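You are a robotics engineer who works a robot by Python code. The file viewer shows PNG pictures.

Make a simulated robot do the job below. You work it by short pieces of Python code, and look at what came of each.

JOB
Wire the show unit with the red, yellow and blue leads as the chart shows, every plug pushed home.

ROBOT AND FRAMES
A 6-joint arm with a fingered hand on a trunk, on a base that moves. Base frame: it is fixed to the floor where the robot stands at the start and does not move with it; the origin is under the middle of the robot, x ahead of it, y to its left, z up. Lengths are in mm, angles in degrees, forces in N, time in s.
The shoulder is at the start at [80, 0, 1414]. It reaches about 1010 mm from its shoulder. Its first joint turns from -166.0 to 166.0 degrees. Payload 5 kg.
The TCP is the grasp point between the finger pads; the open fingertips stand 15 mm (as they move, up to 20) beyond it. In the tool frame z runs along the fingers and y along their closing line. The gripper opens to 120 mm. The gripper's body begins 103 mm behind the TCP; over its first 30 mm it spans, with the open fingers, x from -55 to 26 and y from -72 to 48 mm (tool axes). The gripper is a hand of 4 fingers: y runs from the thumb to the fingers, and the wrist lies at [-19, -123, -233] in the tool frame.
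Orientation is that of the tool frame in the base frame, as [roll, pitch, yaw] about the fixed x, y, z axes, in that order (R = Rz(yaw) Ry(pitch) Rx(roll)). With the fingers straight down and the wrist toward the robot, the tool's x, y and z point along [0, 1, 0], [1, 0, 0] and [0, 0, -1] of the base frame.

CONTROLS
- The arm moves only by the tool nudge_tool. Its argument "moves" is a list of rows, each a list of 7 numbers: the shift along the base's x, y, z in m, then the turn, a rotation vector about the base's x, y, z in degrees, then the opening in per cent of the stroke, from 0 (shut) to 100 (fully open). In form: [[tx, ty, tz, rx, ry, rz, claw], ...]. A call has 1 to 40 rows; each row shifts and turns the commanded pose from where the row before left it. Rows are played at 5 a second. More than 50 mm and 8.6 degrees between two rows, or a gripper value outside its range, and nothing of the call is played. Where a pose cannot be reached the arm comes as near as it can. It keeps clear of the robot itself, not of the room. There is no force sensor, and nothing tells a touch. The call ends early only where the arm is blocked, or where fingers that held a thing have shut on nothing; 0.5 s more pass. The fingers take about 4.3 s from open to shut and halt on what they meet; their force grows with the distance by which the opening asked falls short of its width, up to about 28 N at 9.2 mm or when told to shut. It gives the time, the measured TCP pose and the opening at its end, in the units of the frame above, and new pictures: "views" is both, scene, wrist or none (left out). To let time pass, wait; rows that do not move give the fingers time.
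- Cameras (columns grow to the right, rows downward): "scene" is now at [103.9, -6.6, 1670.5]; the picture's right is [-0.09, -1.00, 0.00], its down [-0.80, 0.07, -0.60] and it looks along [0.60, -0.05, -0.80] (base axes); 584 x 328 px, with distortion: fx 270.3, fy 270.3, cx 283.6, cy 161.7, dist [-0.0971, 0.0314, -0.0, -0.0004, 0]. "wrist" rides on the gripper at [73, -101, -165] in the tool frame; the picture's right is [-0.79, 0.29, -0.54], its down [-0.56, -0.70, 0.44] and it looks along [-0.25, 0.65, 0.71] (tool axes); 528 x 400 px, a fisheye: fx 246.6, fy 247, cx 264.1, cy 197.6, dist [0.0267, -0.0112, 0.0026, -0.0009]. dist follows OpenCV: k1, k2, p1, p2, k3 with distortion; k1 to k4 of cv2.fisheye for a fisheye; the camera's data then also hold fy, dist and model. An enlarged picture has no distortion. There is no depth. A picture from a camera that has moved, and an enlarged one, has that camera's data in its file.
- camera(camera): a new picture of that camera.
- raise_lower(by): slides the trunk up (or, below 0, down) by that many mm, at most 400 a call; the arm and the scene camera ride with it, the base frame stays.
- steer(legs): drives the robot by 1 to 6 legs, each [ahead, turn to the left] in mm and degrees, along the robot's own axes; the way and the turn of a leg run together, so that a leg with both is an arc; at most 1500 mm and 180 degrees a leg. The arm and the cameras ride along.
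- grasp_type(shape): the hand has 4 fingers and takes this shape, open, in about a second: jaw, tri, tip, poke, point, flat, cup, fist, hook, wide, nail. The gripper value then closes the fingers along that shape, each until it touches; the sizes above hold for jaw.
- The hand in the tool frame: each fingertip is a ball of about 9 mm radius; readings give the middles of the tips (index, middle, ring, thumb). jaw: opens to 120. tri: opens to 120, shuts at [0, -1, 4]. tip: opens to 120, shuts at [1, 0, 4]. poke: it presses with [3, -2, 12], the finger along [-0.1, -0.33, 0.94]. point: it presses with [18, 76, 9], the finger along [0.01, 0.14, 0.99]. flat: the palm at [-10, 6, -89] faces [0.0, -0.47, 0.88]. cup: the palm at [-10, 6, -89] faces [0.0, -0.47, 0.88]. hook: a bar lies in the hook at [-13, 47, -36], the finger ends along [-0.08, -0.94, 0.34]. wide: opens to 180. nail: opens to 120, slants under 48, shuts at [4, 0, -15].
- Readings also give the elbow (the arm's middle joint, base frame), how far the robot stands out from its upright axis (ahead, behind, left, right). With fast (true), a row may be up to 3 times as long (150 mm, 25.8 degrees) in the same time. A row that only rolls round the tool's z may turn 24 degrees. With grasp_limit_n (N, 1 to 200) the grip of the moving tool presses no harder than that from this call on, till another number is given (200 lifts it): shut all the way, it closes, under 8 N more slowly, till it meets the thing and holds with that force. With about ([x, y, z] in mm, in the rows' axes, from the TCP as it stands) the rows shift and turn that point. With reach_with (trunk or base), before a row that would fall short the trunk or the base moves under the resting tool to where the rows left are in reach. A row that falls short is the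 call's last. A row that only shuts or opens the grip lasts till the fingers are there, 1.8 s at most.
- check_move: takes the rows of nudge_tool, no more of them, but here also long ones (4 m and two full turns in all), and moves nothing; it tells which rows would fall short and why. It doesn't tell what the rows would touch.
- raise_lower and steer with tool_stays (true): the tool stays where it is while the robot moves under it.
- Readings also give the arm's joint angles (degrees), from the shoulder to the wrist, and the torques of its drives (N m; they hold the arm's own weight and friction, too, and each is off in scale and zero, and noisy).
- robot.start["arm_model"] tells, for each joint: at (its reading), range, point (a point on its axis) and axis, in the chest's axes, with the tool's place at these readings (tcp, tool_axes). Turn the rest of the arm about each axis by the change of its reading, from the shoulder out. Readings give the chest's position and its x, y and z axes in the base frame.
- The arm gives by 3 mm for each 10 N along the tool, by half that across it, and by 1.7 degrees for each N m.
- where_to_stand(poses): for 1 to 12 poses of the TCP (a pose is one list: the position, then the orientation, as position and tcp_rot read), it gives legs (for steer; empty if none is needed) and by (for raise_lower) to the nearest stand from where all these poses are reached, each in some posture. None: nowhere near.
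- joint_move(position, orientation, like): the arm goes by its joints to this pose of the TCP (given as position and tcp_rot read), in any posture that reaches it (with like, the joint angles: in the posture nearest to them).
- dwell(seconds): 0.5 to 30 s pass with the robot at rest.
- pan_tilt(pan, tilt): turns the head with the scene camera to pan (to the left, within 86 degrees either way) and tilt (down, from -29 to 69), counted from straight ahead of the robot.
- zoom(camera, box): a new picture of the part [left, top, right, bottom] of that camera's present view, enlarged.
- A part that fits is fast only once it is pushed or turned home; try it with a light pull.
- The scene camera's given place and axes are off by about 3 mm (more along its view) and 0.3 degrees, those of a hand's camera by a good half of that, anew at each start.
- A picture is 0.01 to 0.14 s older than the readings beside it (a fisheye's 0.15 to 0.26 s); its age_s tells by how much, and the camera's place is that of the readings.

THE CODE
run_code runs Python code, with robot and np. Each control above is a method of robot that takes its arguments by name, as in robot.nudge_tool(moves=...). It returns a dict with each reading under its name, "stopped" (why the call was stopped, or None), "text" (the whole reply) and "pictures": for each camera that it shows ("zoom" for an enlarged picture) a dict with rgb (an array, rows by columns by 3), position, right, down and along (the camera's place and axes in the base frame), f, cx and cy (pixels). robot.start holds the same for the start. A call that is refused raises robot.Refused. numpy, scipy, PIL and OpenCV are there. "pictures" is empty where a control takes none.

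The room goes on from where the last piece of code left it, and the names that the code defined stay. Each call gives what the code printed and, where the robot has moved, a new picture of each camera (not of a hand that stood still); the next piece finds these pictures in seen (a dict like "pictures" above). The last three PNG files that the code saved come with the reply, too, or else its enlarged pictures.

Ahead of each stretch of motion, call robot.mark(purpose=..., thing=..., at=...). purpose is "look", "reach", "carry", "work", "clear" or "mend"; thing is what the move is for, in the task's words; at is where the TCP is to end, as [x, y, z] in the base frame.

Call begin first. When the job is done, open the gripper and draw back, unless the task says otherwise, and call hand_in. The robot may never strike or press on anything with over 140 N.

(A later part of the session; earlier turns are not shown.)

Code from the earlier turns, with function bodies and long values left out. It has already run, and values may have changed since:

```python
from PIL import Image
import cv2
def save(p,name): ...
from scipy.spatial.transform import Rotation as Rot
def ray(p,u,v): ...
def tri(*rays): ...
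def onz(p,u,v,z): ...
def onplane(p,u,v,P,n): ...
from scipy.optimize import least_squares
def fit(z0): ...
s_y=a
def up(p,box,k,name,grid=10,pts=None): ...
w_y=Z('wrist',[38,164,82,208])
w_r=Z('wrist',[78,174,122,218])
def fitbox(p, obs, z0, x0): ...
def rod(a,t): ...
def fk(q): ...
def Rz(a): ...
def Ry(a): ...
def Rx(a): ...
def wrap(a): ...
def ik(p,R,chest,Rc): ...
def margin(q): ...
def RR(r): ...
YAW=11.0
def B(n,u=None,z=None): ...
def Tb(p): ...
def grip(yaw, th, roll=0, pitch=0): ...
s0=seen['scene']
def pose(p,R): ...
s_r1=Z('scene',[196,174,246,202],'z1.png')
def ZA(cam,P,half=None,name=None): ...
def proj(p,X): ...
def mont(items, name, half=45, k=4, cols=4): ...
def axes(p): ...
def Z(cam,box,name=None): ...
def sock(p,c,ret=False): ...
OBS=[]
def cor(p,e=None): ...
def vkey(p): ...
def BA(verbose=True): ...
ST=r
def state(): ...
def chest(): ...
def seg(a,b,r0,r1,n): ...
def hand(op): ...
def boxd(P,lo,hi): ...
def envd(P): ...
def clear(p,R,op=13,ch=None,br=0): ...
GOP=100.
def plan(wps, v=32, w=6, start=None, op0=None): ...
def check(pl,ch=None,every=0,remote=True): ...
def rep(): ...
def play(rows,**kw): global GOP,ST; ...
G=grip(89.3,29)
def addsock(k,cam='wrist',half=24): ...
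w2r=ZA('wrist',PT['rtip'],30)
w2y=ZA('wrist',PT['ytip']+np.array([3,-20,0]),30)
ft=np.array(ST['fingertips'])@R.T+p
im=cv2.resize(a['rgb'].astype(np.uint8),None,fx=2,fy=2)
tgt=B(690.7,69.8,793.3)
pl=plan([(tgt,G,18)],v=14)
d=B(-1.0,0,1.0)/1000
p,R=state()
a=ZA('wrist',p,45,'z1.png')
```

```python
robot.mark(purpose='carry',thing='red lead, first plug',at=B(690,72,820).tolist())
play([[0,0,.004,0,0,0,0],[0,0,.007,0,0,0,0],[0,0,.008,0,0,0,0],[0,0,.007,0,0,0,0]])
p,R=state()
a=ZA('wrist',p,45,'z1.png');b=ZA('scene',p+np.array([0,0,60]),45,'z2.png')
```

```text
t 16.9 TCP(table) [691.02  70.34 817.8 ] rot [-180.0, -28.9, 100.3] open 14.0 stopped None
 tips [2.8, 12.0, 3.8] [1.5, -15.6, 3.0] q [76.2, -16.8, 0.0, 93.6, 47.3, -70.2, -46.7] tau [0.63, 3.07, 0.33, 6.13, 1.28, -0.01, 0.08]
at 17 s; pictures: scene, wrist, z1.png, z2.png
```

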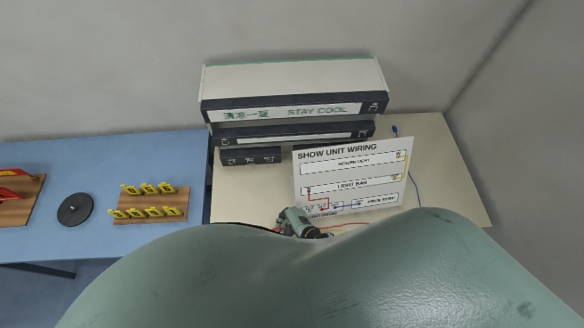

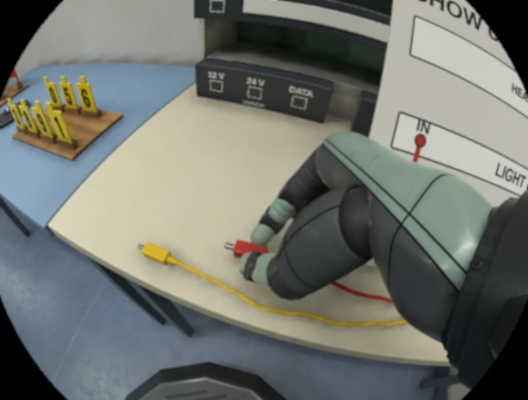

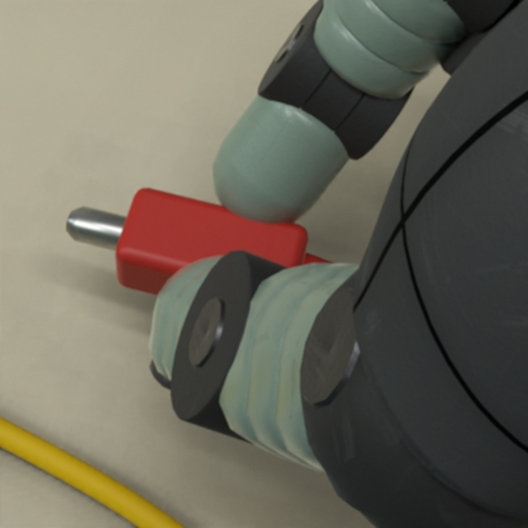

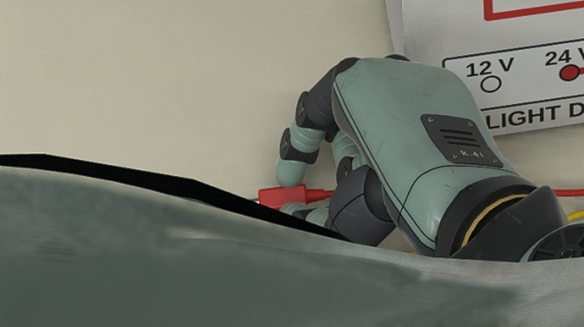

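```python
wh1=a;sh1=ZA('scene',p,25)
def cmask(p,col):
    im=cv2.GaussianBlur(np.asarray(p['rgb']).astype(np.float32),(0,0),.6);im=cv2.resize(im,None,fx=3,fy=3,interpolation=cv2.INTER_CUBIC)
    r_,g_,b_=im[...,0],im[...,1],im[...,2];s=r_+g_+b_+10
    f={'r':((r_-g_)/s>.2),'y':((g_-b_)/s>.19),'b':((b_-r_)/s>.16)}[col]
    return f.astype(np.uint8)
def contour(p,col,c,rad):
    cs,_=cv2.findContours(cmask(p,col),cv2.RETR_EXTERNAL,cv2.CHAIN_APPROX_NONE)
    P=np.vstack([k[:,0] for k in cs if cv2.contourArea(k)>300]);P=(P+.5)/3-.5
    P=P[np.linalg.norm(P-c,axis=1)<rad]
    return P[::max(1,len(P)//250)]
from scipy.spatial import ConvexHull
def hulld(P,V):
    V=V[ConvexHull(V).vertices];E=np.roll(V,-1,0)-V
    w=P[:,None]-V[None];t=np.clip((w*E).sum(2)/(E*E).sum(1),0,1)
    d=np.linalg.norm(w-t[...,None]*E,axis=2).min(1)
    ins=((E[None,:,0]*w[...,1]-E[None,:,1]*w[...,0])>0).all(1)
    return np.where(ins,-d,d)
SG=np.array([[i,j,k] for i in(-1,1) for j in(-1,1) for k in(-1,1)],float)
def silres(pc,P,c,R,dim):
    sc=pc['f']/((c-pc['position'])@pc['along'])
    return hulld(P,proj(pc,(SG*(np.array(dim[:3])/2-dim[3]))@R.T+c))/sc-dim[3]
DIM={'r':[27.5,12.5,11.5,1.5,10.],'b':[27.,16.5,11.2,1.5,10.]};DIM['y']=DIM['r']
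def fitplug(views,col,c0,R0_,sp=(3,3,3),sr=(10,10,10),free=False,name='z1.png'):
    # views: (pic, tip pixel or None); priors along the plug's own axes
    dim0=np.array(DIM[col],float);D=[]
    for p_,tp in views:
        pc=cor(p_);sc=pc['f']/np.linalg.norm(c0-pc['position']);D.append((pc,contour(p_,col,proj(pc,c0)[0],19*sc),tp,sc,p_))
    def un(x): return c0+R0_@x[:3],R0_@Rot.from_rotvec(x[3:6],degrees=True).as_matrix(),dim0+x[6:11]
    def shifted(x,i):
        pc=dict(D[i][0]);pc['position']=pc['position']+pc['right']*x[11+2*i]+pc['down']*x[12+2*i];return pc
    def res(x,k):
        c,R,dim=un(x);o=[x[:3]/sp,x[3:6]/sr,x[6:11]/(2 if free else .01)]
        for i,(pc,P,tp,sc,p_) in enumerate(D):
            pc=shifted(x,i);e=silres(pc,P,c,R,dim);e=e/np.sqrt(1+(e/k)**2);o.append(e/(.03+.4/sc)*np.sqrt(25/len(P)))
            o.append(x[11+2*i:13+2*i]/(.05 if i==0 else .7))
            if tp is not None: o.append((proj(pc,c+R[:,0]*(dim[0]/2+dim[4]))[0]-tp)/sc/.15)
        return np.concatenate(o)
    x=np.zeros(11+2*len(D))
    for k in (1.5,.6,.25): s=least_squares(res,x,args=(k,));x=s.x
    c,R,dim=un(x);sd=np.sqrt(np.diag(np.linalg.inv(s.jac.T@s.jac)))
    print('d',x[:6],'sd',sd[:6],'dim',dim,'shift',x[11:],'cost',round(s.cost,1));T=[]
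    for i,(pc,P,tp,sc,p_) in enumerate(D):
        pc=shifted(x,i);m=proj(pc,c+R[:,0]*4)[0];k=500/(56*sc);M=np.array([[k,0,250-k*m[0]],[0,k,250-k*m[1]]])
        im=cv2.warpAffine(np.asarray(p_['rgb']).astype(np.uint8),M,(500,500),flags=cv2.INTER_CUBIC);f_=lambda q:tuple(np.round(M@np.r_[q,1]).astype(int).tolist())
        V=proj(pc,(SG*dim[:3]/2)@R.T+c)
        for a_ in range(8):
            for b_ in range(a_):
                if abs(SG[a_]-SG[b_]).sum()==2: cv2.line(im,f_(V[a_]),f_(V[b_]),(255,255,255),1)
        for q,e in zip(P,silres(pc,P,c,R,dim)): cv2.circle(im,f_(q),1,(0,255,0) if abs(e)<.25 else (255,0,255),-1)
        cv2.drawMarker(im,f_(proj(pc,c+R[:,0]*(dim[0]/2+dim[4]))[0]),(0,255,255),cv2.MARKER_CROSS,11,1);T.append(im)
    Image.fromarray(np.hstack(T)).save(name)
    e=Rot.from_matrix(Rz(-YAW)@R).as_euler('xyz',degrees=True)
    print('centre',Tb(c),'tip',Tb(c+R[:,0]*(dim[0]/2+dim[4])),'roll,pitch,yaw',e)
    return c,R,dim
cy,Ry_,dim=fitplug([(w2y,(157,201)),(w_y,(169.5,229)),(s_y,(89.8,176))],'y',B(669,165.3,786),Rz(100.4),sr=(1,1,5),free=True)
DIM['r']=DIM['y']=list(dim)
c,Rp,_=fitplug([(wh1,(69,222)),(sh1,None)],'r',B(690,78,809),Rz(100.3),name='z2.png')
```

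```text
d [ 0.13  0.26  0.9   0.27 -0.42  0.39] sd [0.46 0.33 0.93 0.77 0.63 0.28] dim [27.6  12.81 11.8   2.08  9.2 ] shift [-0.   -0.    0.16  0.49 -0.05 -0.44] cost 32.3
centre [668.74 165.43 786.9 ] tip [668.83 188.43 787.07] roll,pitch,yaw [ 0.27 -0.42 89.79]
d [ 2.   -2.5   1.2  -4.21  1.89  3.47] sd [0.14 0.35 0.64 1.55 0.83 0.44] dim [27.6  12.81 11.8   2.08  9.2 ] shift [ 0.    0.01 -1.21 -0.67] cost 65.9
centre [692.52  79.97 810.2 ] tip [691.44 102.93 809.39] roll,pitch,yaw [-4.16  2.01 92.7 ]
at 17 s; pictures: z1.png, z2.png
```

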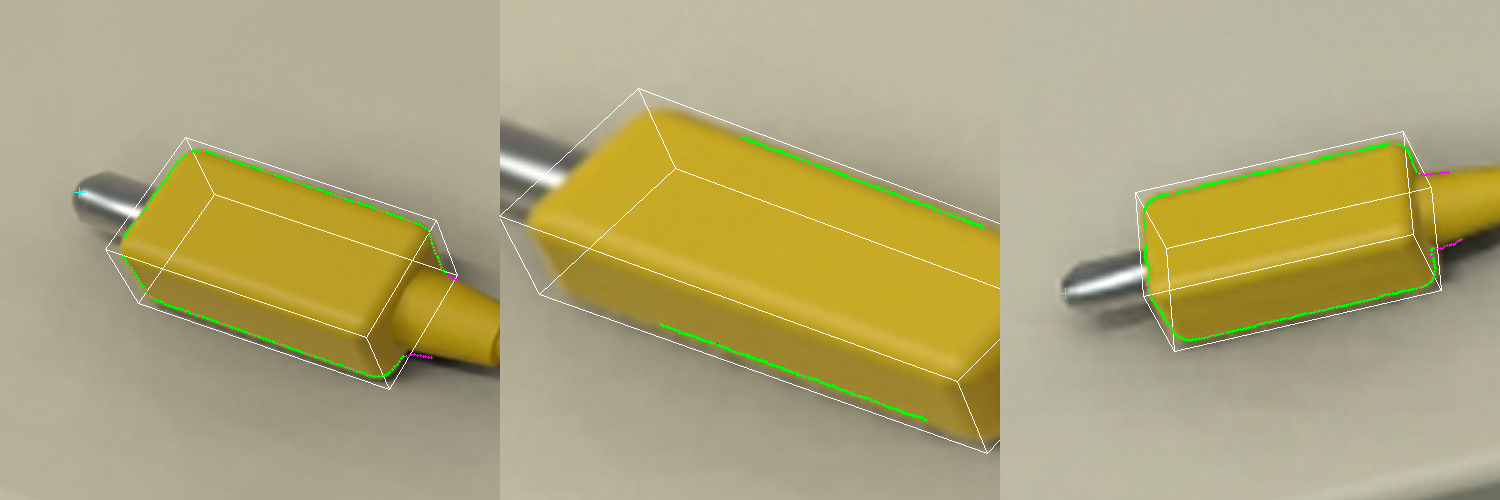

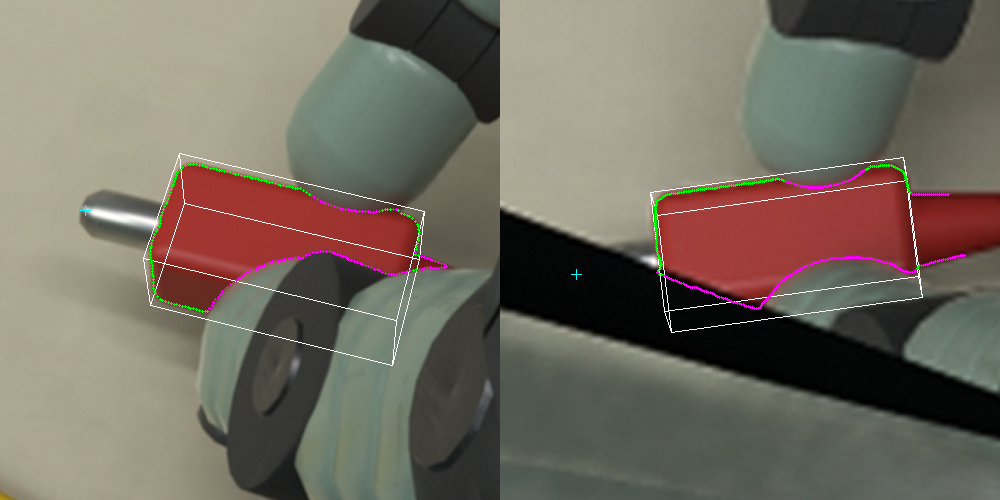

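```python
import inspect
p,R=state();HC=R.T@(c-p);HR=R.T@Rp;print(HC,HC+HR[:,0]*23)
pl=plan([(B(730,110,920),grip(88,29),0),(B(800,220,1090),grip(60,29,0,-15),0),(B(830,290,1235),grip(25,29,10,-40),0)],v=28);check(pl,every=2)
pl2=plan([(B(850,185,1130),grip(10,29,10,-25),0),(B(895,160,930),grip(0,29,10,0),0),(B(920,168,822),grip(-3,29,10,0),0)],v=25,start=(pl['P'][-1],pl['R'][-1]));check(pl2,every=2,remote=False)
Image.new('RGB',(8,8)).save('z1.png')
```

```text
[ 4.77  1.39 11.31] [24.47  0.03 23.11]
0 [694.  73. 826.] [ 75. -17.  95.  47. -70. -45.] (22.9, 'curl') (235.9, 'index')
2 [710.  88. 868.] [ 70. -19. 104.  45. -71. -36.] (34.0, 'curl') (220.4, 'index')
4 [728. 107. 914.] [ 64. -19. 112.  41. -72. -25.] (46.8, 'curl') (203.1, 'index')
6 [744. 129. 954.] [ 57. -19. 118.  38. -71. -13.] (62.6, 'curl') (187.6, 'index')
8 [761. 153. 991.] [ 51. -20. 124.  33. -68.   1.] (81.2, 'curl') (173.3, 'index')
10 [ 776.  178. 1026.] [ 43. -21. 129.  25. -64.  18.] (102.1, 'curl') (161.5, 'index')
12 [ 790.  201. 1059.] [ 34. -21. 133.  15. -61.  36.] (124.6, 'curl') (152.8, 'index')
14 [ 801.  221. 1092.] [ 26. -21. 136.   5. -61.  52.] (149.2, 'curl') (147.5, 'index')
16 [ 809.  239. 1125.] [ 19. -19. 139.  -5. -61.  68.] (175.4, 'curl') (144.5, 'index')
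18 [ 817.  256. 1158.] [ 11. -18. 140. -16. -63.  84.] (202.5, 'curl') (146.4, 'index')
20 [ 824.  271. 1189.] [  3. -15. 141. -28. -67.  99.] (230.1, 'curl') (147.0, 'tips')
22 [ 828.  284. 1220.] [ -4. -12. 141. -39. -72. 112.] (257.9, 'curl') (154.9, 'tips')
24 [ 830.  290. 1235.] [ -8. -10. 141. -44. -75. 118.] (271.8, 'curl') (161.3, 'tips')
25 rows; joint margin 5.6 {'chart': (22.9, 'curl', 0), 'unit': (144.5, 'index', 16), 'table': (33.5, 'tips', 0), 'blue': (213.6, 'tips', 8), 'wall': (693.6, 'wrist', 0)}
would fall short: row 10, 11, 12, 13, 14, 15, 16, 17, 18, 19, 20, 21, 22, 23, 24, 25 (row 10: the arm would meet the robot's body; short by 19.0 mm and 3.0 degrees; another posture of the arm reaches the last pose; with reach_with the robot looks for a place from which the rows are in reach)
fingertips at the last pose, as now bent (base frame): [[772.0, 438.0, 1236.0], [709.0, 396.0, 1251.0], [694.0, 390.0, 1234.0], [753.0, 457.0, 1240.0]]
0 [ 831.  283. 1231.] [ -7. -10. 141. -44. -76. 118.] (265.9, 'curl') (158.6, 'tips')
2 [ 834.  250. 1209.] [ -4. -11. 140. -44. -78. 118.] (236.5, 'curl') (145.9, 'tips')
4 [ 839.  216. 1179.] [  1. -12. 138. -43. -79. 117.] (196.7, 'curl') (132.6, 'tips')
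6 [ 846.  191. 1147.] [  4. -11. 135. -42. -81. 117.] (163.6, 'curl') (123.0, 'tips')
8 [ 855.  181. 1112.] [  6.  -9. 130. -42. -83. 118.] (139.5, 'curl') (115.0, 'tips')
10 [ 864.  174. 1073.] [  8.  -6. 124. -40. -87. 117.] (115.8, 'index') (106.8, 'tips')
12 [ 873.  168. 1031.] [ 10.  -3. 116. -38. -90. 116.] (99.4, 'index') (98.6, 'tips')
14 [883. 164. 986.] [ 11.   0. 108. -36. -90. 117.] (89.2, 'index') (90.1, 'tips')
16 [893. 161. 941.] [ 12.   3.  99. -35. -88. 120.] (85.7, 'index') (81.1, 'tips')
18 [903. 160. 895.] [ 13.   4.  89. -36. -82. 125.] (91.5, 'palm') (70.8, 'tips')
20 [914. 165. 847.] [ 12.   8.  77. -37. -76. 132.] (106.1, 'palm') (59.2, 'tips')
22 [920. 168. 822.] [ 12.  10.  70. -38. -72. 136.] (115.3, 'palm') (53.3, 'tips')
23 rows; joint margin 6.3 {'chart': (85.7, 'index', 16), 'unit': (53.3, 'tips', 22), 'table': (26.6, 'tips', 22), 'blue': (121.8, 'thumb', 22), 'wall': (820.1, 'arm', 3)}
at 17 s; pictures: scene, wrist, z1.png
```

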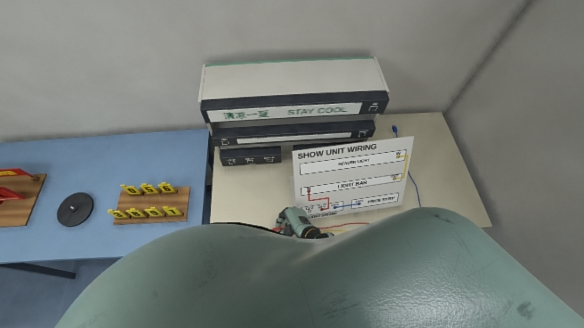

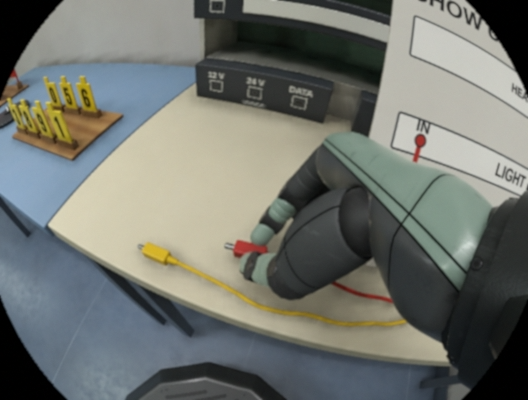

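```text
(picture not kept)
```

```python
wp1=[(B(745,115,915),grip(80,29),0),(B(815,220,1080),grip(45,29,0,-5),0),(B(845,290,1230),grip(20,29,10,-25),0)]
pl=plan(wp1,v=28);check(pl,every=2)
wp2=[(B(860,185,1130),grip(10,29,10,-15),0),(B(895,160,930),grip(0,29,10,0),0),(B(920,168,822),grip(-3,29,10,0),0)]
check(plan(wp1+wp2,v=40),every=3)
```

```text
0 [695.  73. 825.] [ 75. -17.  95.  47. -69. -44.] (22.1, 'curl') (234.8, 'index')
2 [717.  89. 862.] [ 68. -19. 103.  44. -67. -33.] (28.8, 'curl') (214.2, 'index')
4 [740. 109. 904.] [ 60. -20. 111.  38. -64. -18.] (39.7, 'curl') (193.1, 'index')
6 [758. 131. 942.] [ 51. -22. 118.  30. -60.  -0.] (57.4, 'curl') (177.2, 'index')
8 [775. 153. 977.] [ 40. -22. 124.  16. -58.  22.] (79.2, 'curl') (164.0, 'index')
10 [ 790.  176. 1011.] [ 29. -21. 129.  -1. -61.  45.] (104.1, 'curl') (153.5, 'index')
12 [ 804.  199. 1044.] [ 18. -18. 132. -14. -69.  63.] (130.5, 'curl') (145.7, 'index')
14 [ 815.  220. 1079.] [ 11. -14. 134. -23. -77.  75.] (158.9, 'curl') (140.3, 'index')
16 [ 824.  239. 1116.] [  5. -10. 136. -29. -84.  84.] (187.3, 'curl') (136.7, 'index')
18 [ 833.  257. 1153.] [  0.  -5. 137. -34. -90.  91.] (217.3, 'curl') (133.5, 'tips')
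20 [ 840.  274. 1191.] [ -3.  -1. 138. -39. -94.  98.] (249.0, 'curl') (134.5, 'tips')
22 [ 844.  287. 1224.] [ -7.   2. 139. -43. -97. 104.] (276.5, 'curl') (144.1, 'tips')
23 [ 845.  290. 1230.] [ -7.   3. 139. -43. -98. 105.] (282.1, 'curl') (146.9, 'tips')
24 rows; joint margin 8.4 {'chart': (22.1, 'curl', 0), 'unit': (132.5, 'tips', 19), 'table': (32.5, 'tips', 0), 'blue': (202.6, 'tips', 9), 'wall': (695.0, 'wrist', 0)}
would fall short: row 7, 8, 9, 10, 11, 12, 13, 14, 15, 16, 17, 18, 19, 20, 21, 22, 23, 24 (row 7: the arm would meet the robot's body; short by 7.0 mm and 1.0 degrees; another posture of the arm reaches the last pose; with reach_with the robot looks for a place from which the rows are in reach)
fingertips at the last pose, as now bent (base frame): [[785.0, 439.0, 1229.0], [725.0, 407.0, 1263.0], [706.0, 400.0, 1250.0], [769.0, 460.0, 1233.0]]
0 [697.  75. 828.] [ 74. -17.  96.  47. -69. -43.] (22.8, 'curl') (233.4, 'index')
3 [739. 109. 903.] [ 60. -20. 111.  38. -64. -18.] (39.4, 'curl') (193.6, 'index')
6 [772. 149. 970.] [ 43. -22. 123.  19. -59.  17.] (74.5, 'curl') (166.4, 'index')
9 [ 798.  189. 1029.] [ 23. -19. 130.  -9. -65.  55.] (118.1, 'curl') (149.0, 'index')
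12 [ 817.  225. 1089.] [  9. -13. 134. -25. -79.  78.] (167.0, 'curl') (139.4, 'index')
15 [ 832.  265. 1172.] [ -1.  -5. 139. -35. -90.  93.] (232.4, 'curl') (136.9, 'tips')
18 [ 843.  290. 1228.] [ -7.   2. 139. -43. -97. 104.] (280.8, 'curl') (147.5, 'tips')
21 [ 852.  232. 1187.] [  0.  -0. 137. -41. -97. 106.] (216.3, 'curl') (123.3, 'tips')
24 [ 866.  179. 1101.] [  8.  -2. 127. -38. -94. 109.] (132.1, 'curl') (104.8, 'tips')
27 [ 882.  165. 1003.] [ 11.   1. 111. -36. -92. 114.] (91.9, 'index') (90.8, 'tips')
30 [902. 160. 897.] [ 13.   4.  90. -36. -83. 125.] (91.0, 'palm') (71.8, 'tips')
33 [920. 168. 822.] [ 12.  10.  70. -38. -72. 136.] (115.3, 'palm') (53.3, 'tips')
34 rows; joint margin 7.5 {'chart': (22.8, 'curl', 0), 'unit': (53.3, 'tips', 33), 'table': (26.6, 'tips', 33), 'blue': (121.8, 'thumb', 33), 'wall': (696.7, 'wrist', 0)}
would fall short: row 6, 7, 8, 9, 10, 11, 12, 13, 14, 15, 16, 17, 18, 19, 31, 32, 33, 34 (row 6: the arm would meet the robot's body; short by 15.0 mm and 2.0 degrees; another posture of the arm reaches the last pose; with reach_with the robot looks for a place from which the rows are in reach)
fingertips at the last pose, as now bent (base frame): [[877.0, 330.0, 819.0], [830.0, 327.0, 878.0], [806.0, 328.0, 875.0], [873.0, 357.0, 824.0]]
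at 17 s; pictures: scene, wrist
```

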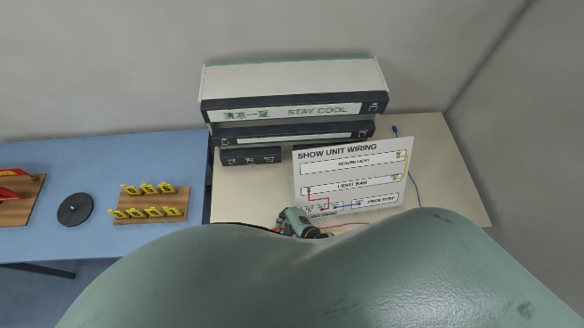

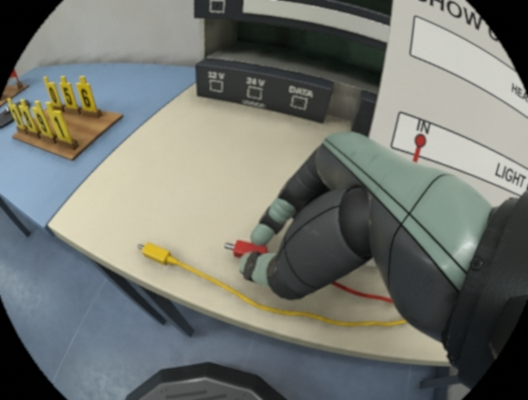

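```python
import re
def jrows(qs):
    ch,Rc=chest();pp,Rp_=state();rows=[]
    for q in qs:
        a,b,_=fk(q);a=ch+Rc@a;b=Rc@b
        rows.append([*((a-pp)/1000),*Rot.from_matrix(b@Rp_.T).as_rotvec(degrees=True),GOP]);pp,Rp_=a,b
    return np.array(rows)
q0=np.array(ST['joint angles'])
for q1 in (100,80,65,50,35,20,0,-20,-40,-60):
    qa=q0.copy();qa[1]=0;qb=qa.copy();qb[0]=q1
    qs=[qa]+[qa+(qb-qa)*t for t in np.linspace(0,1,7)[1:]]
    for q2 in range(-4,-37,-1):
        q=qb.copy();q[1]=q2;qs.append(q)
    t=robot.check_move(moves=jrows(qs).tolist())['text'];m=re.search(r'row (\d+)',t)
    print(q1,qs[int(m.group(1))-1][:2] if m else None,t[t.find('('):][:60])
```

```text
100 None (base frame): [[522.0, 283.0, 774.0], [507.0, 225.0, 822.0],
80 None (base frame): [[477.0, 331.0, 774.0], [483.0, 271.0, 822.0],
65 None (base frame): [[433.0, 355.0, 775.0], [454.0, 299.0, 822.0],
50 [ 50. -21.] (row 25: the arm would meet the robot's body; short by 10.0 
35 [ 35. -18.] (row 22: the arm would meet the robot's body; short by 15.0 
20 [ 20. -17.] (row 21: the arm would meet the robot's body; short by 12.0 
0 [  0. -18.] (row 22: the arm would meet the robot's body; short by 9.0 m
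-20 [-20. -17.] (row 21: the arm would meet the robot's body; short by 14.0 
-40 [-40. -18.] (row 22: the arm would meet the robot's body; short by 9.0 m
-60 [-60. -32.] (row 36: the arm would meet the robot's body; short by 8.0 m
at 17 s; pictures: scene, wrist
```

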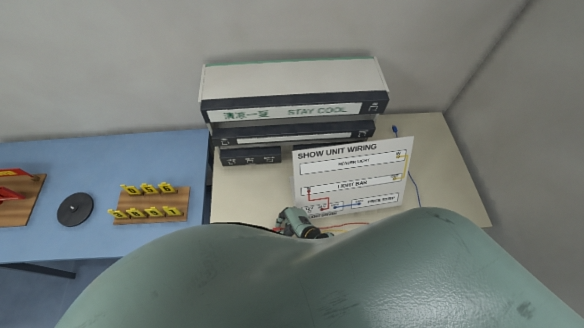

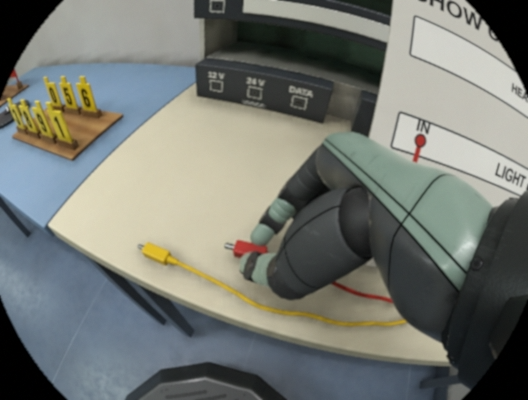

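```python
wp1=[(B(745,125,915),grip(85,29,12,8),0),(B(815,225,1080),grip(45,29,15,0),0),(B(840,290,1230),grip(20,29,12,-25),0)]
pl=plan(wp1,v=25);check(pl,every=3)
t=robot.check_move(moves=pl['rows'].tolist())['text']
if 'every row' in t:
    robot.mark(purpose='carry',thing='red lead, first plug',at=pl['P'][-1].tolist())
    play(pl)
    a=Z('scene',[190,130,420,260],'z1.png')
```

```text
0 [694.  74. 824.] [ 74. -17.  95.  46. -69. -43.] (22.1, 'curl') (235.1, 'index')
3 [721.  99. 870.] [ 59. -17. 107.  31. -71. -19.] (26.6, 'curl') (200.3, 'index')
6 [747. 127. 919.] [ 48. -14. 115.  20. -77.   1.] (46.0, 'curl') (171.3, 'index')
9 [770. 156. 965.] [ 39. -13. 121.  13. -81.  21.] (69.6, 'curl') (152.0, 'index')
12 [ 790.  184. 1009.] [ 31. -10. 127.   4. -86.  42.] (97.0, 'curl') (139.8, 'index')
15 [ 807.  210. 1053.] [ 22.  -7. 131.  -5. -92.  61.] (129.3, 'curl') (135.1, 'index')
18 [ 819.  234. 1099.] [ 16.  -4. 135. -11. -97.  74.] (167.7, 'curl') (132.3, 'index')
21 [ 829.  257. 1147.] [  8.  -1. 138. -20. -99.  87.] (210.1, 'curl') (133.9, 'index')
24 [ 837.  277. 1196.] [ -0.   1. 140. -32. -99.  98.] (253.5, 'curl') (138.7, 'tips')
27 [ 840.  290. 1230.] [ -7.   3. 140. -41. -98. 106.] (282.2, 'curl') (150.8, 'tips')
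28 rows; joint margin 6.9 {'chart': (22.1, 'curl', 0), 'unit': (131.8, 'index', 19), 'table': (30.6, 'tips', 0), 'blue': (197.3, 'tips', 10), 'wall': (696.3, 'wrist', 0)}
every row is in reach
fingertips at the last pose, as now bent (base frame): [[781.0, 439.0, 1228.0], [721.0, 405.0, 1262.0], [702.0, 398.0, 1250.0], [764.0, 460.0, 1234.0]]
clock: 22.3
position: [767.6, 433.6, 1201.5]
tcp_rot: [-162.7, -47.2, 26.6]
opening: 0.0
shape: tip
fingertips: [[2.1, 9.5, 5.7], [-10.5, -4.7, -55.3], [-33.6, -9.5, -64.4], [-0.1, -7.9, 4.0]]
joint angles: [-1.3, 0.9, 0.0, 140.3, -33.3, -99.0, 99.3]
joint torques: [0.5, 7.24, 0.68, 5.58, -0.56, 1.75, 0.07]
elbow: [396.2, 211.5, 1122.6]
joints allow a turn about the tool's z of: [20.0, -50.0]
trunk travel left (down, up): [-808.0, 32.0]
robot x, y, heading: [304.0, 120.5, 44.2]
stands out: [567.0, 296.0, 338.0, 338.0]
chest position: [304.9, 122.7, 1529.1]
chest axes: [[0.7174, 0.6967, -0.0001], [-0.6967, 0.7174, -0.0002], [-0.0001, 0.0002, 1.0]]
head pan, tilt: [-38.1, 60.1]
stopped in row 26: the held thing left the tool; the commanded pose is now the measured one
t 22.3 TCP(table) [ 836.23  279.17 1201.5 ] rot [-162.7, -47.2, 26.6] open 0.0 stopped stopped in row 26: the held thing left the tool; the commanded pose is now the measured one
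 tips [2.1, 9.5, 5.7] [-0.1, -7.9, 4.0] q [-1.3, 0.9, 0.0, 140.3, -33.3, -99.0, 99.3] tau [0.5, 7.24, 0.68, 5.58, -0.56, 1.75, 0.07]
at 23 s; pictures: scene, wrist, z1.png
```

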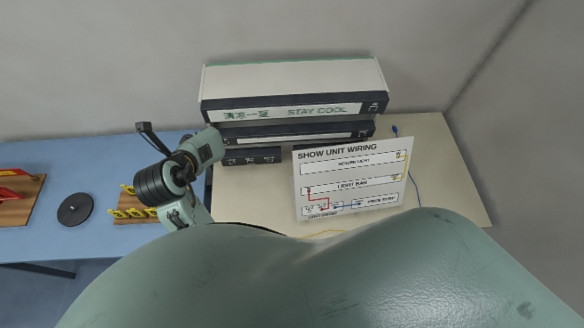

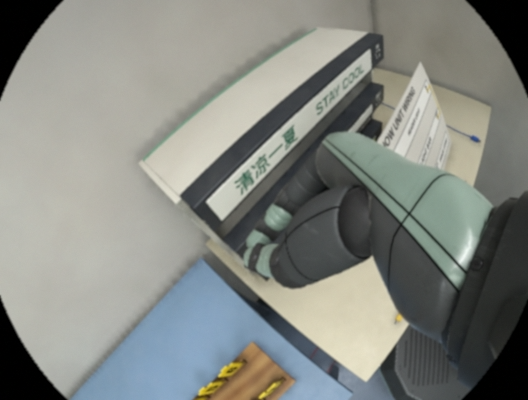

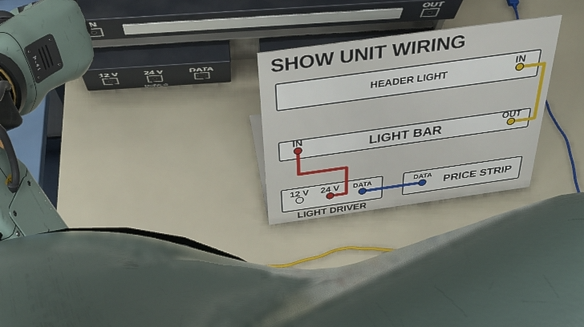

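```python
a=Z('wrist',[300,220,480,400],'z1.png');b=Z('scene',[190,190,330,260],'z2.png');c=Z('wrist',[360,40,510,190],'z3.png')
```

```text
at 23 s; pictures: z1.png, z2.png, z3.png
```

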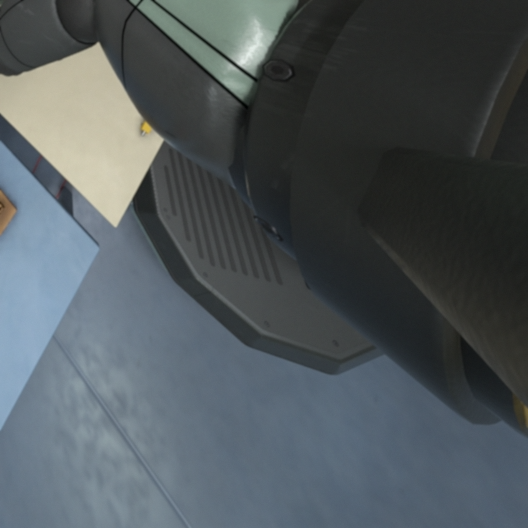

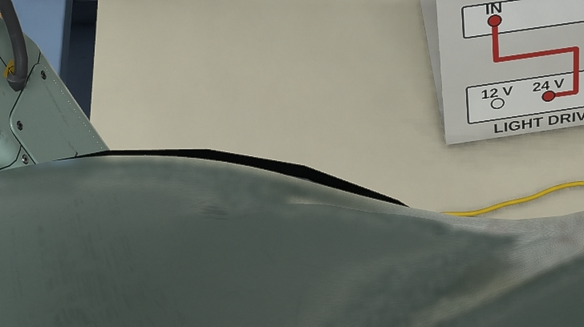

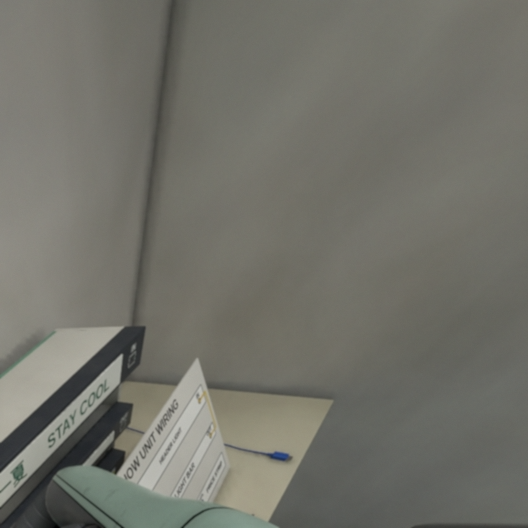

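```python
a=Z('wrist',[270,305,350,385],'z1.png');b=Z('wrist',[195,230,295,330],'z2.png');c=Z('scene',[185,165,245,225],'z3.png')
for n_,p_ in (('z1.png',a),('z2.png',b),('z3.png',c)):
    Image.fromarray(cv2.resize((255*(p_['rgb']/255.)**.6).astype(np.uint8),None,fx=1.6,fy=1.6)).save(n_)
```

```text
at 23 s; pictures: z1.png, z2.png, z3.png
```

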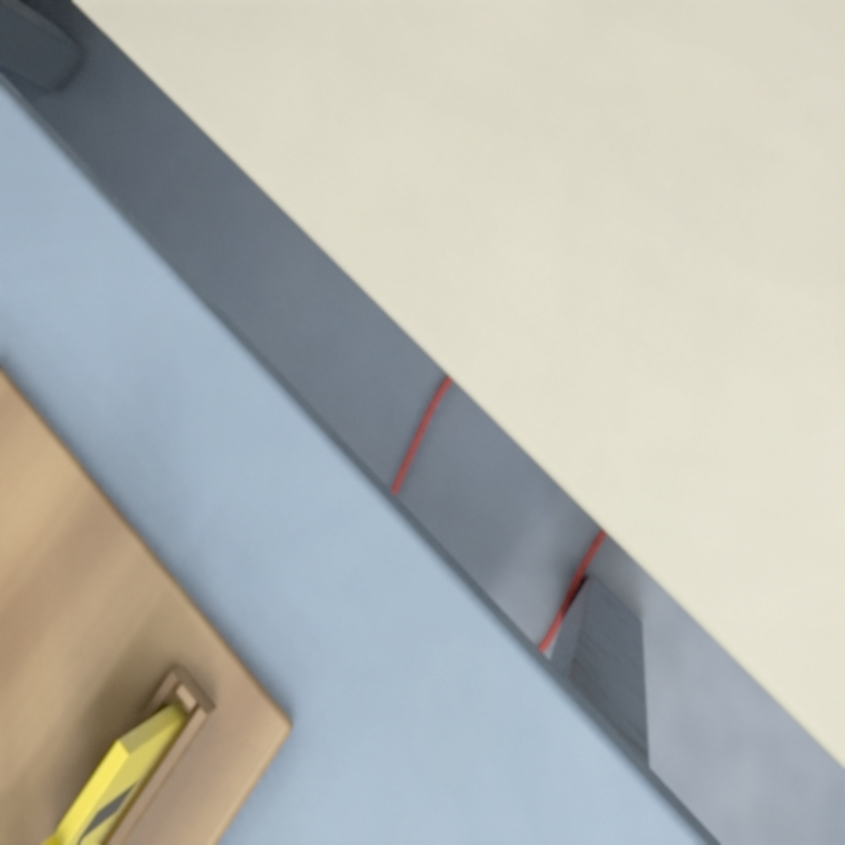

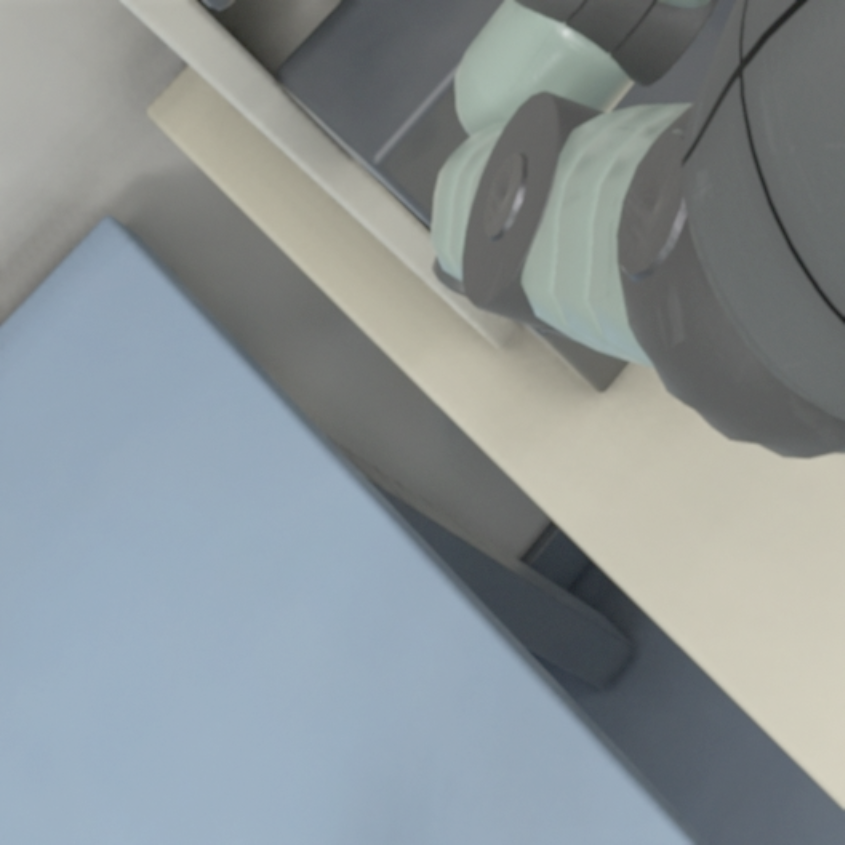

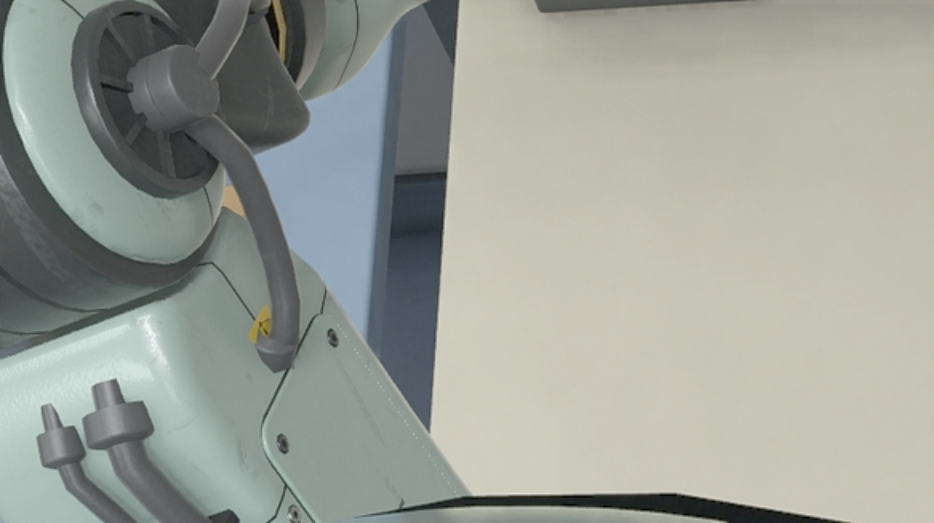

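```python
wg=a
for q in [(450,378),(394,492),(603,535),(540,652),(588,575),(640,620)]: print(q,Tb(onz(cor(a),q[0]/1.6,q[1]/1.6,2)))
for q in [(450,378),(394,492),(603,535),(540,652)]: print(q,Tb(onz(cor(a),q[0]/1.6,q[1]/1.6,780)))
print(Tb(a['position']),Tb(chest()[0]))
up(s0,(120,190,260,300),7,'z1.png')
```

```text
(450, 378) [841.9  369.73   2.  ]
(394, 492) [833.17 446.55   2.  ]
(603, 535) [723.68 373.29   2.  ]
(540, 652) [720.28 449.66   2.  ]
(588, 575) [719.6  396.98   2.  ]
(640, 620) [685.14 394.1    2.  ]
(450, 378) [785.54 330.34 780.  ]
(394, 492) [781.74 363.79 780.  ]
(603, 535) [734.06 331.89 780.  ]
(540, 652) [732.58 365.14 780.  ]
[ 739.78  300.77 1381.7 ] [ 322.71   62.27 1529.1 ]
at 23 s; pictures: z1.png
```

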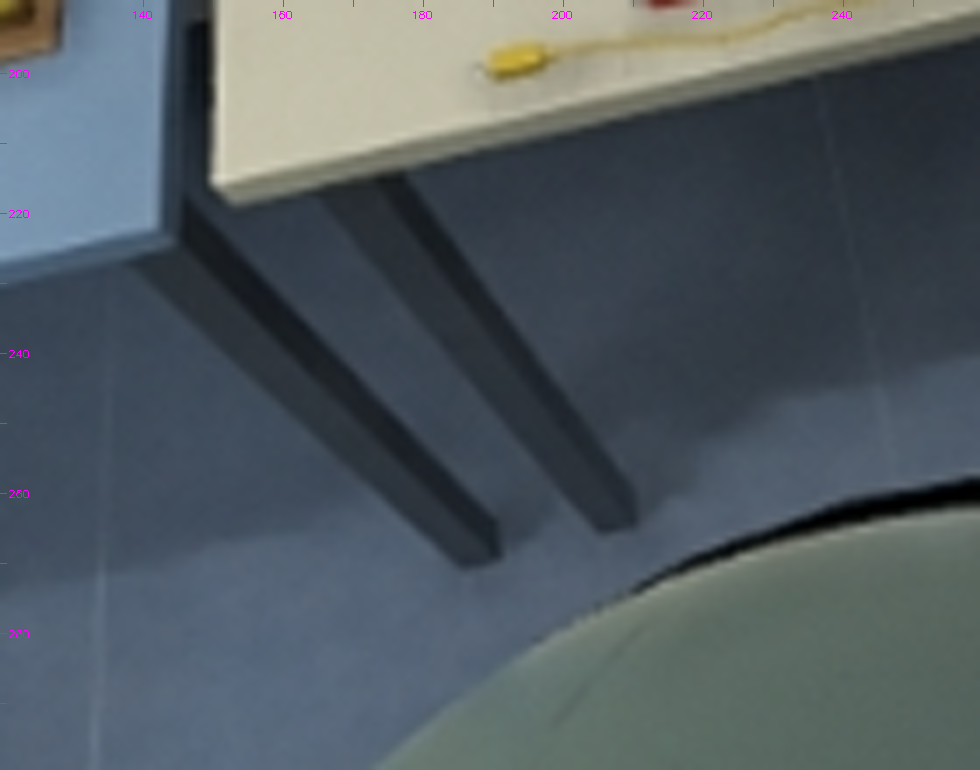

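```python
robot.mark(purpose='mend',thing='red lead on the floor',at=B(430,610,450).tolist())
ST=robot.steer(legs=[[0,56]]);rep();print(ST['robot x, y, heading'],ST['stands out'])
ST=robot.grasp_type(shape='nail');GOP=100.;print(ST['text'])
print(Tb(ST['elbow']))
```

```text
t 26.9 TCP(table) [ 433.6   608.14 1201.4 ] rot [-162.6, -47.2, 82.6] open 0.0 stopped None
 tips [4.2, 7.0, 5.1] [-0.5, -7.8, 2.8] q [-1.2, 0.9, 0.0, 140.4, -33.1, -99.0, 99.1] tau [0.72, 7.25, 0.44, 5.92, -0.49, 1.75, 0.01]
[306.3, 124.0, 100.0] [567.0, 296.0, 338.0, 338.0]
clock: 27.8
position: [309.9, 680.0, 1201.3]
tcp_rot: [-162.7, -47.2, 82.6]
opening: 111.3
shape: nail
fingertips: [[0.2, 68.6, 3.2], [-10.6, -4.1, -56.0], [-33.4, -9.6, -64.5], [-0.2, -66.5, 3.6]]
joint angles: [-1.2, 0.9, 0.0, 140.4, -33.1, -99.0, 99.2]
joint torques: [0.6, 7.42, 0.83, 5.74, -0.56, 1.67, 0.01]
elbow: [282.2, 245.7, 1121.5]
trunk travel left (down, up): [-808.0, 32.0]
robot x, y, heading: [306.3, 124.0, 99.9]
stands out: [571.0, 296.0, 338.0, 338.0]
chest position: [306.1, 125.1, 1528.6]
chest axes: [[-0.174, 0.9847, -0.0001], [-0.9847, -0.174, 0.0], [0.0, 0.0001, 1.0]]
head pan, tilt: [-38.1, 60.1]
[ 323.9   187.34 1121.5 ]
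at 28 s; pictures: scene, wrist
```

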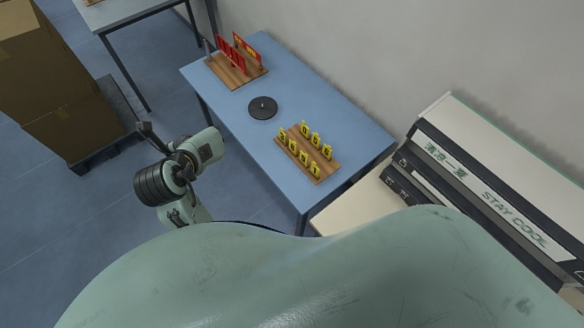

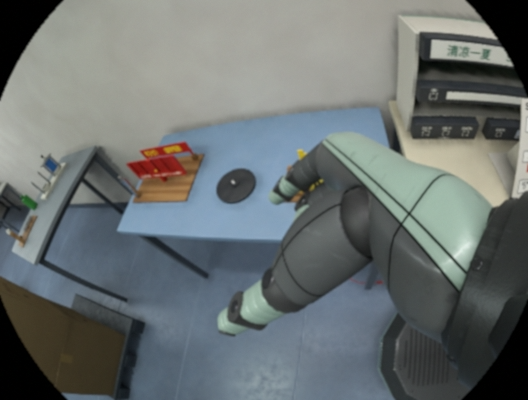

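```python
a=Z('wrist',[325,235,405,315],'z1.png');wf1=a
Image.fromarray(cv2.resize((255*(a['rgb']/255.)**.7).astype(np.uint8),None,fx=2,fy=2)).save('z1.png')
print(Tb(seen['scene']['position']),Tb(a['position']))
for q in [(73,178),(128,140)]: print(Tb(onz(seen['scene'],*q,0)))
```

```text
[ 366.49  144.93 1776.5 ] [ 361.53  538.71 1382.1 ]
[-340.87 1849.23    0.  ]
[ 147.96 1904.41    0.  ]
at 28 s; pictures: z1.png
```

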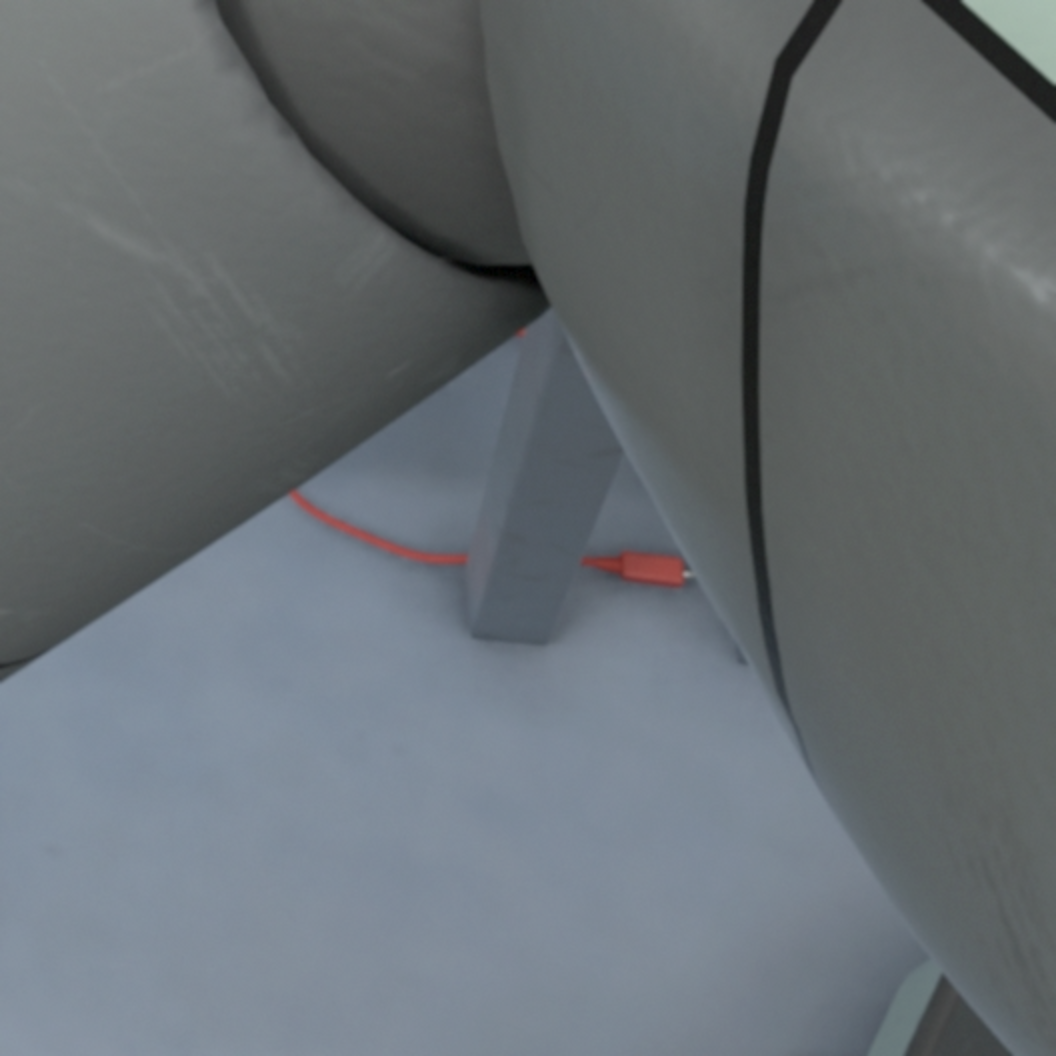

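```python
for q in [(473,637),(547,643),(745,663),(466,567)]: print(q,Tb(onz(cor(wf1),q[0]/2,q[1]/2,0)))
print(Tb(onz(cor(wf1),653/2,569/2,6)))
robot.mark(purpose='mend',thing='red lead on the floor',at=B(433,608,420).tolist())
ST=robot.raise_lower(by=-400);print(ST['stopped'])
ST=robot.raise_lower(by=-360);print(ST['stopped'],ST['elbow'],ST['chest position'],ST['trunk travel left (down, up)'])
ST=robot.pan_tilt(pan=-58,tilt=56);rep()
```

```text
(473, 637) [679.83 430.14   0.  ]
(547, 643) [679.88 396.1    0.  ]
(745, 663) [678.15 308.19   0.  ]
(466, 567) [714.01 430.37   0.  ]
[718.24 344.28   6.  ]
None
None [284.2, 246.3, 362.4] [306.3, 124.5, 767.8] [-48.0, 792.0]
t 39.1 TCP(table) [433.5  608.67 442.1 ] rot [-162.7, -47.2, 82.7] open 113.9 stopped None
 tips [1.8, 68.6, 1.7] [0.2, -68.8, 2.4] q [-1.3, 0.9, 0.0, 140.4, -33.1, -99.1, 99.2] tau [0.14, 6.72, 0.45, 6.05, -0.58, 1.71, 0.03]
at 39 s; pictures: scene, wrist
```

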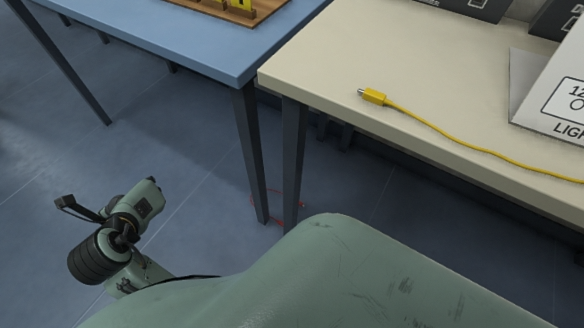

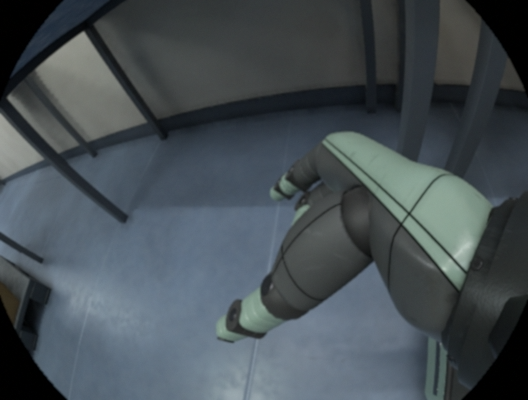

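```python
def show(p,name,k=2,g=.7): Image.fromarray(cv2.resize((255*(p['rgb']/255.)**g).astype(np.uint8),None,fx=k,fy=k,interpolation=cv2.INTER_CUBIC)).save(name)
sf=Z('scene',[228,178,332,238]);show(sf,'z1.png',2,.6)
b=Z('scene',[40,165,180,255]);show(b,'z2.png');sh_open=b
c=Z('wrist',[200,270,290,360]);show(c,'z3.png',1.5)
```

```text
at 39 s; pictures: z1.png, z2.png, z3.png
```

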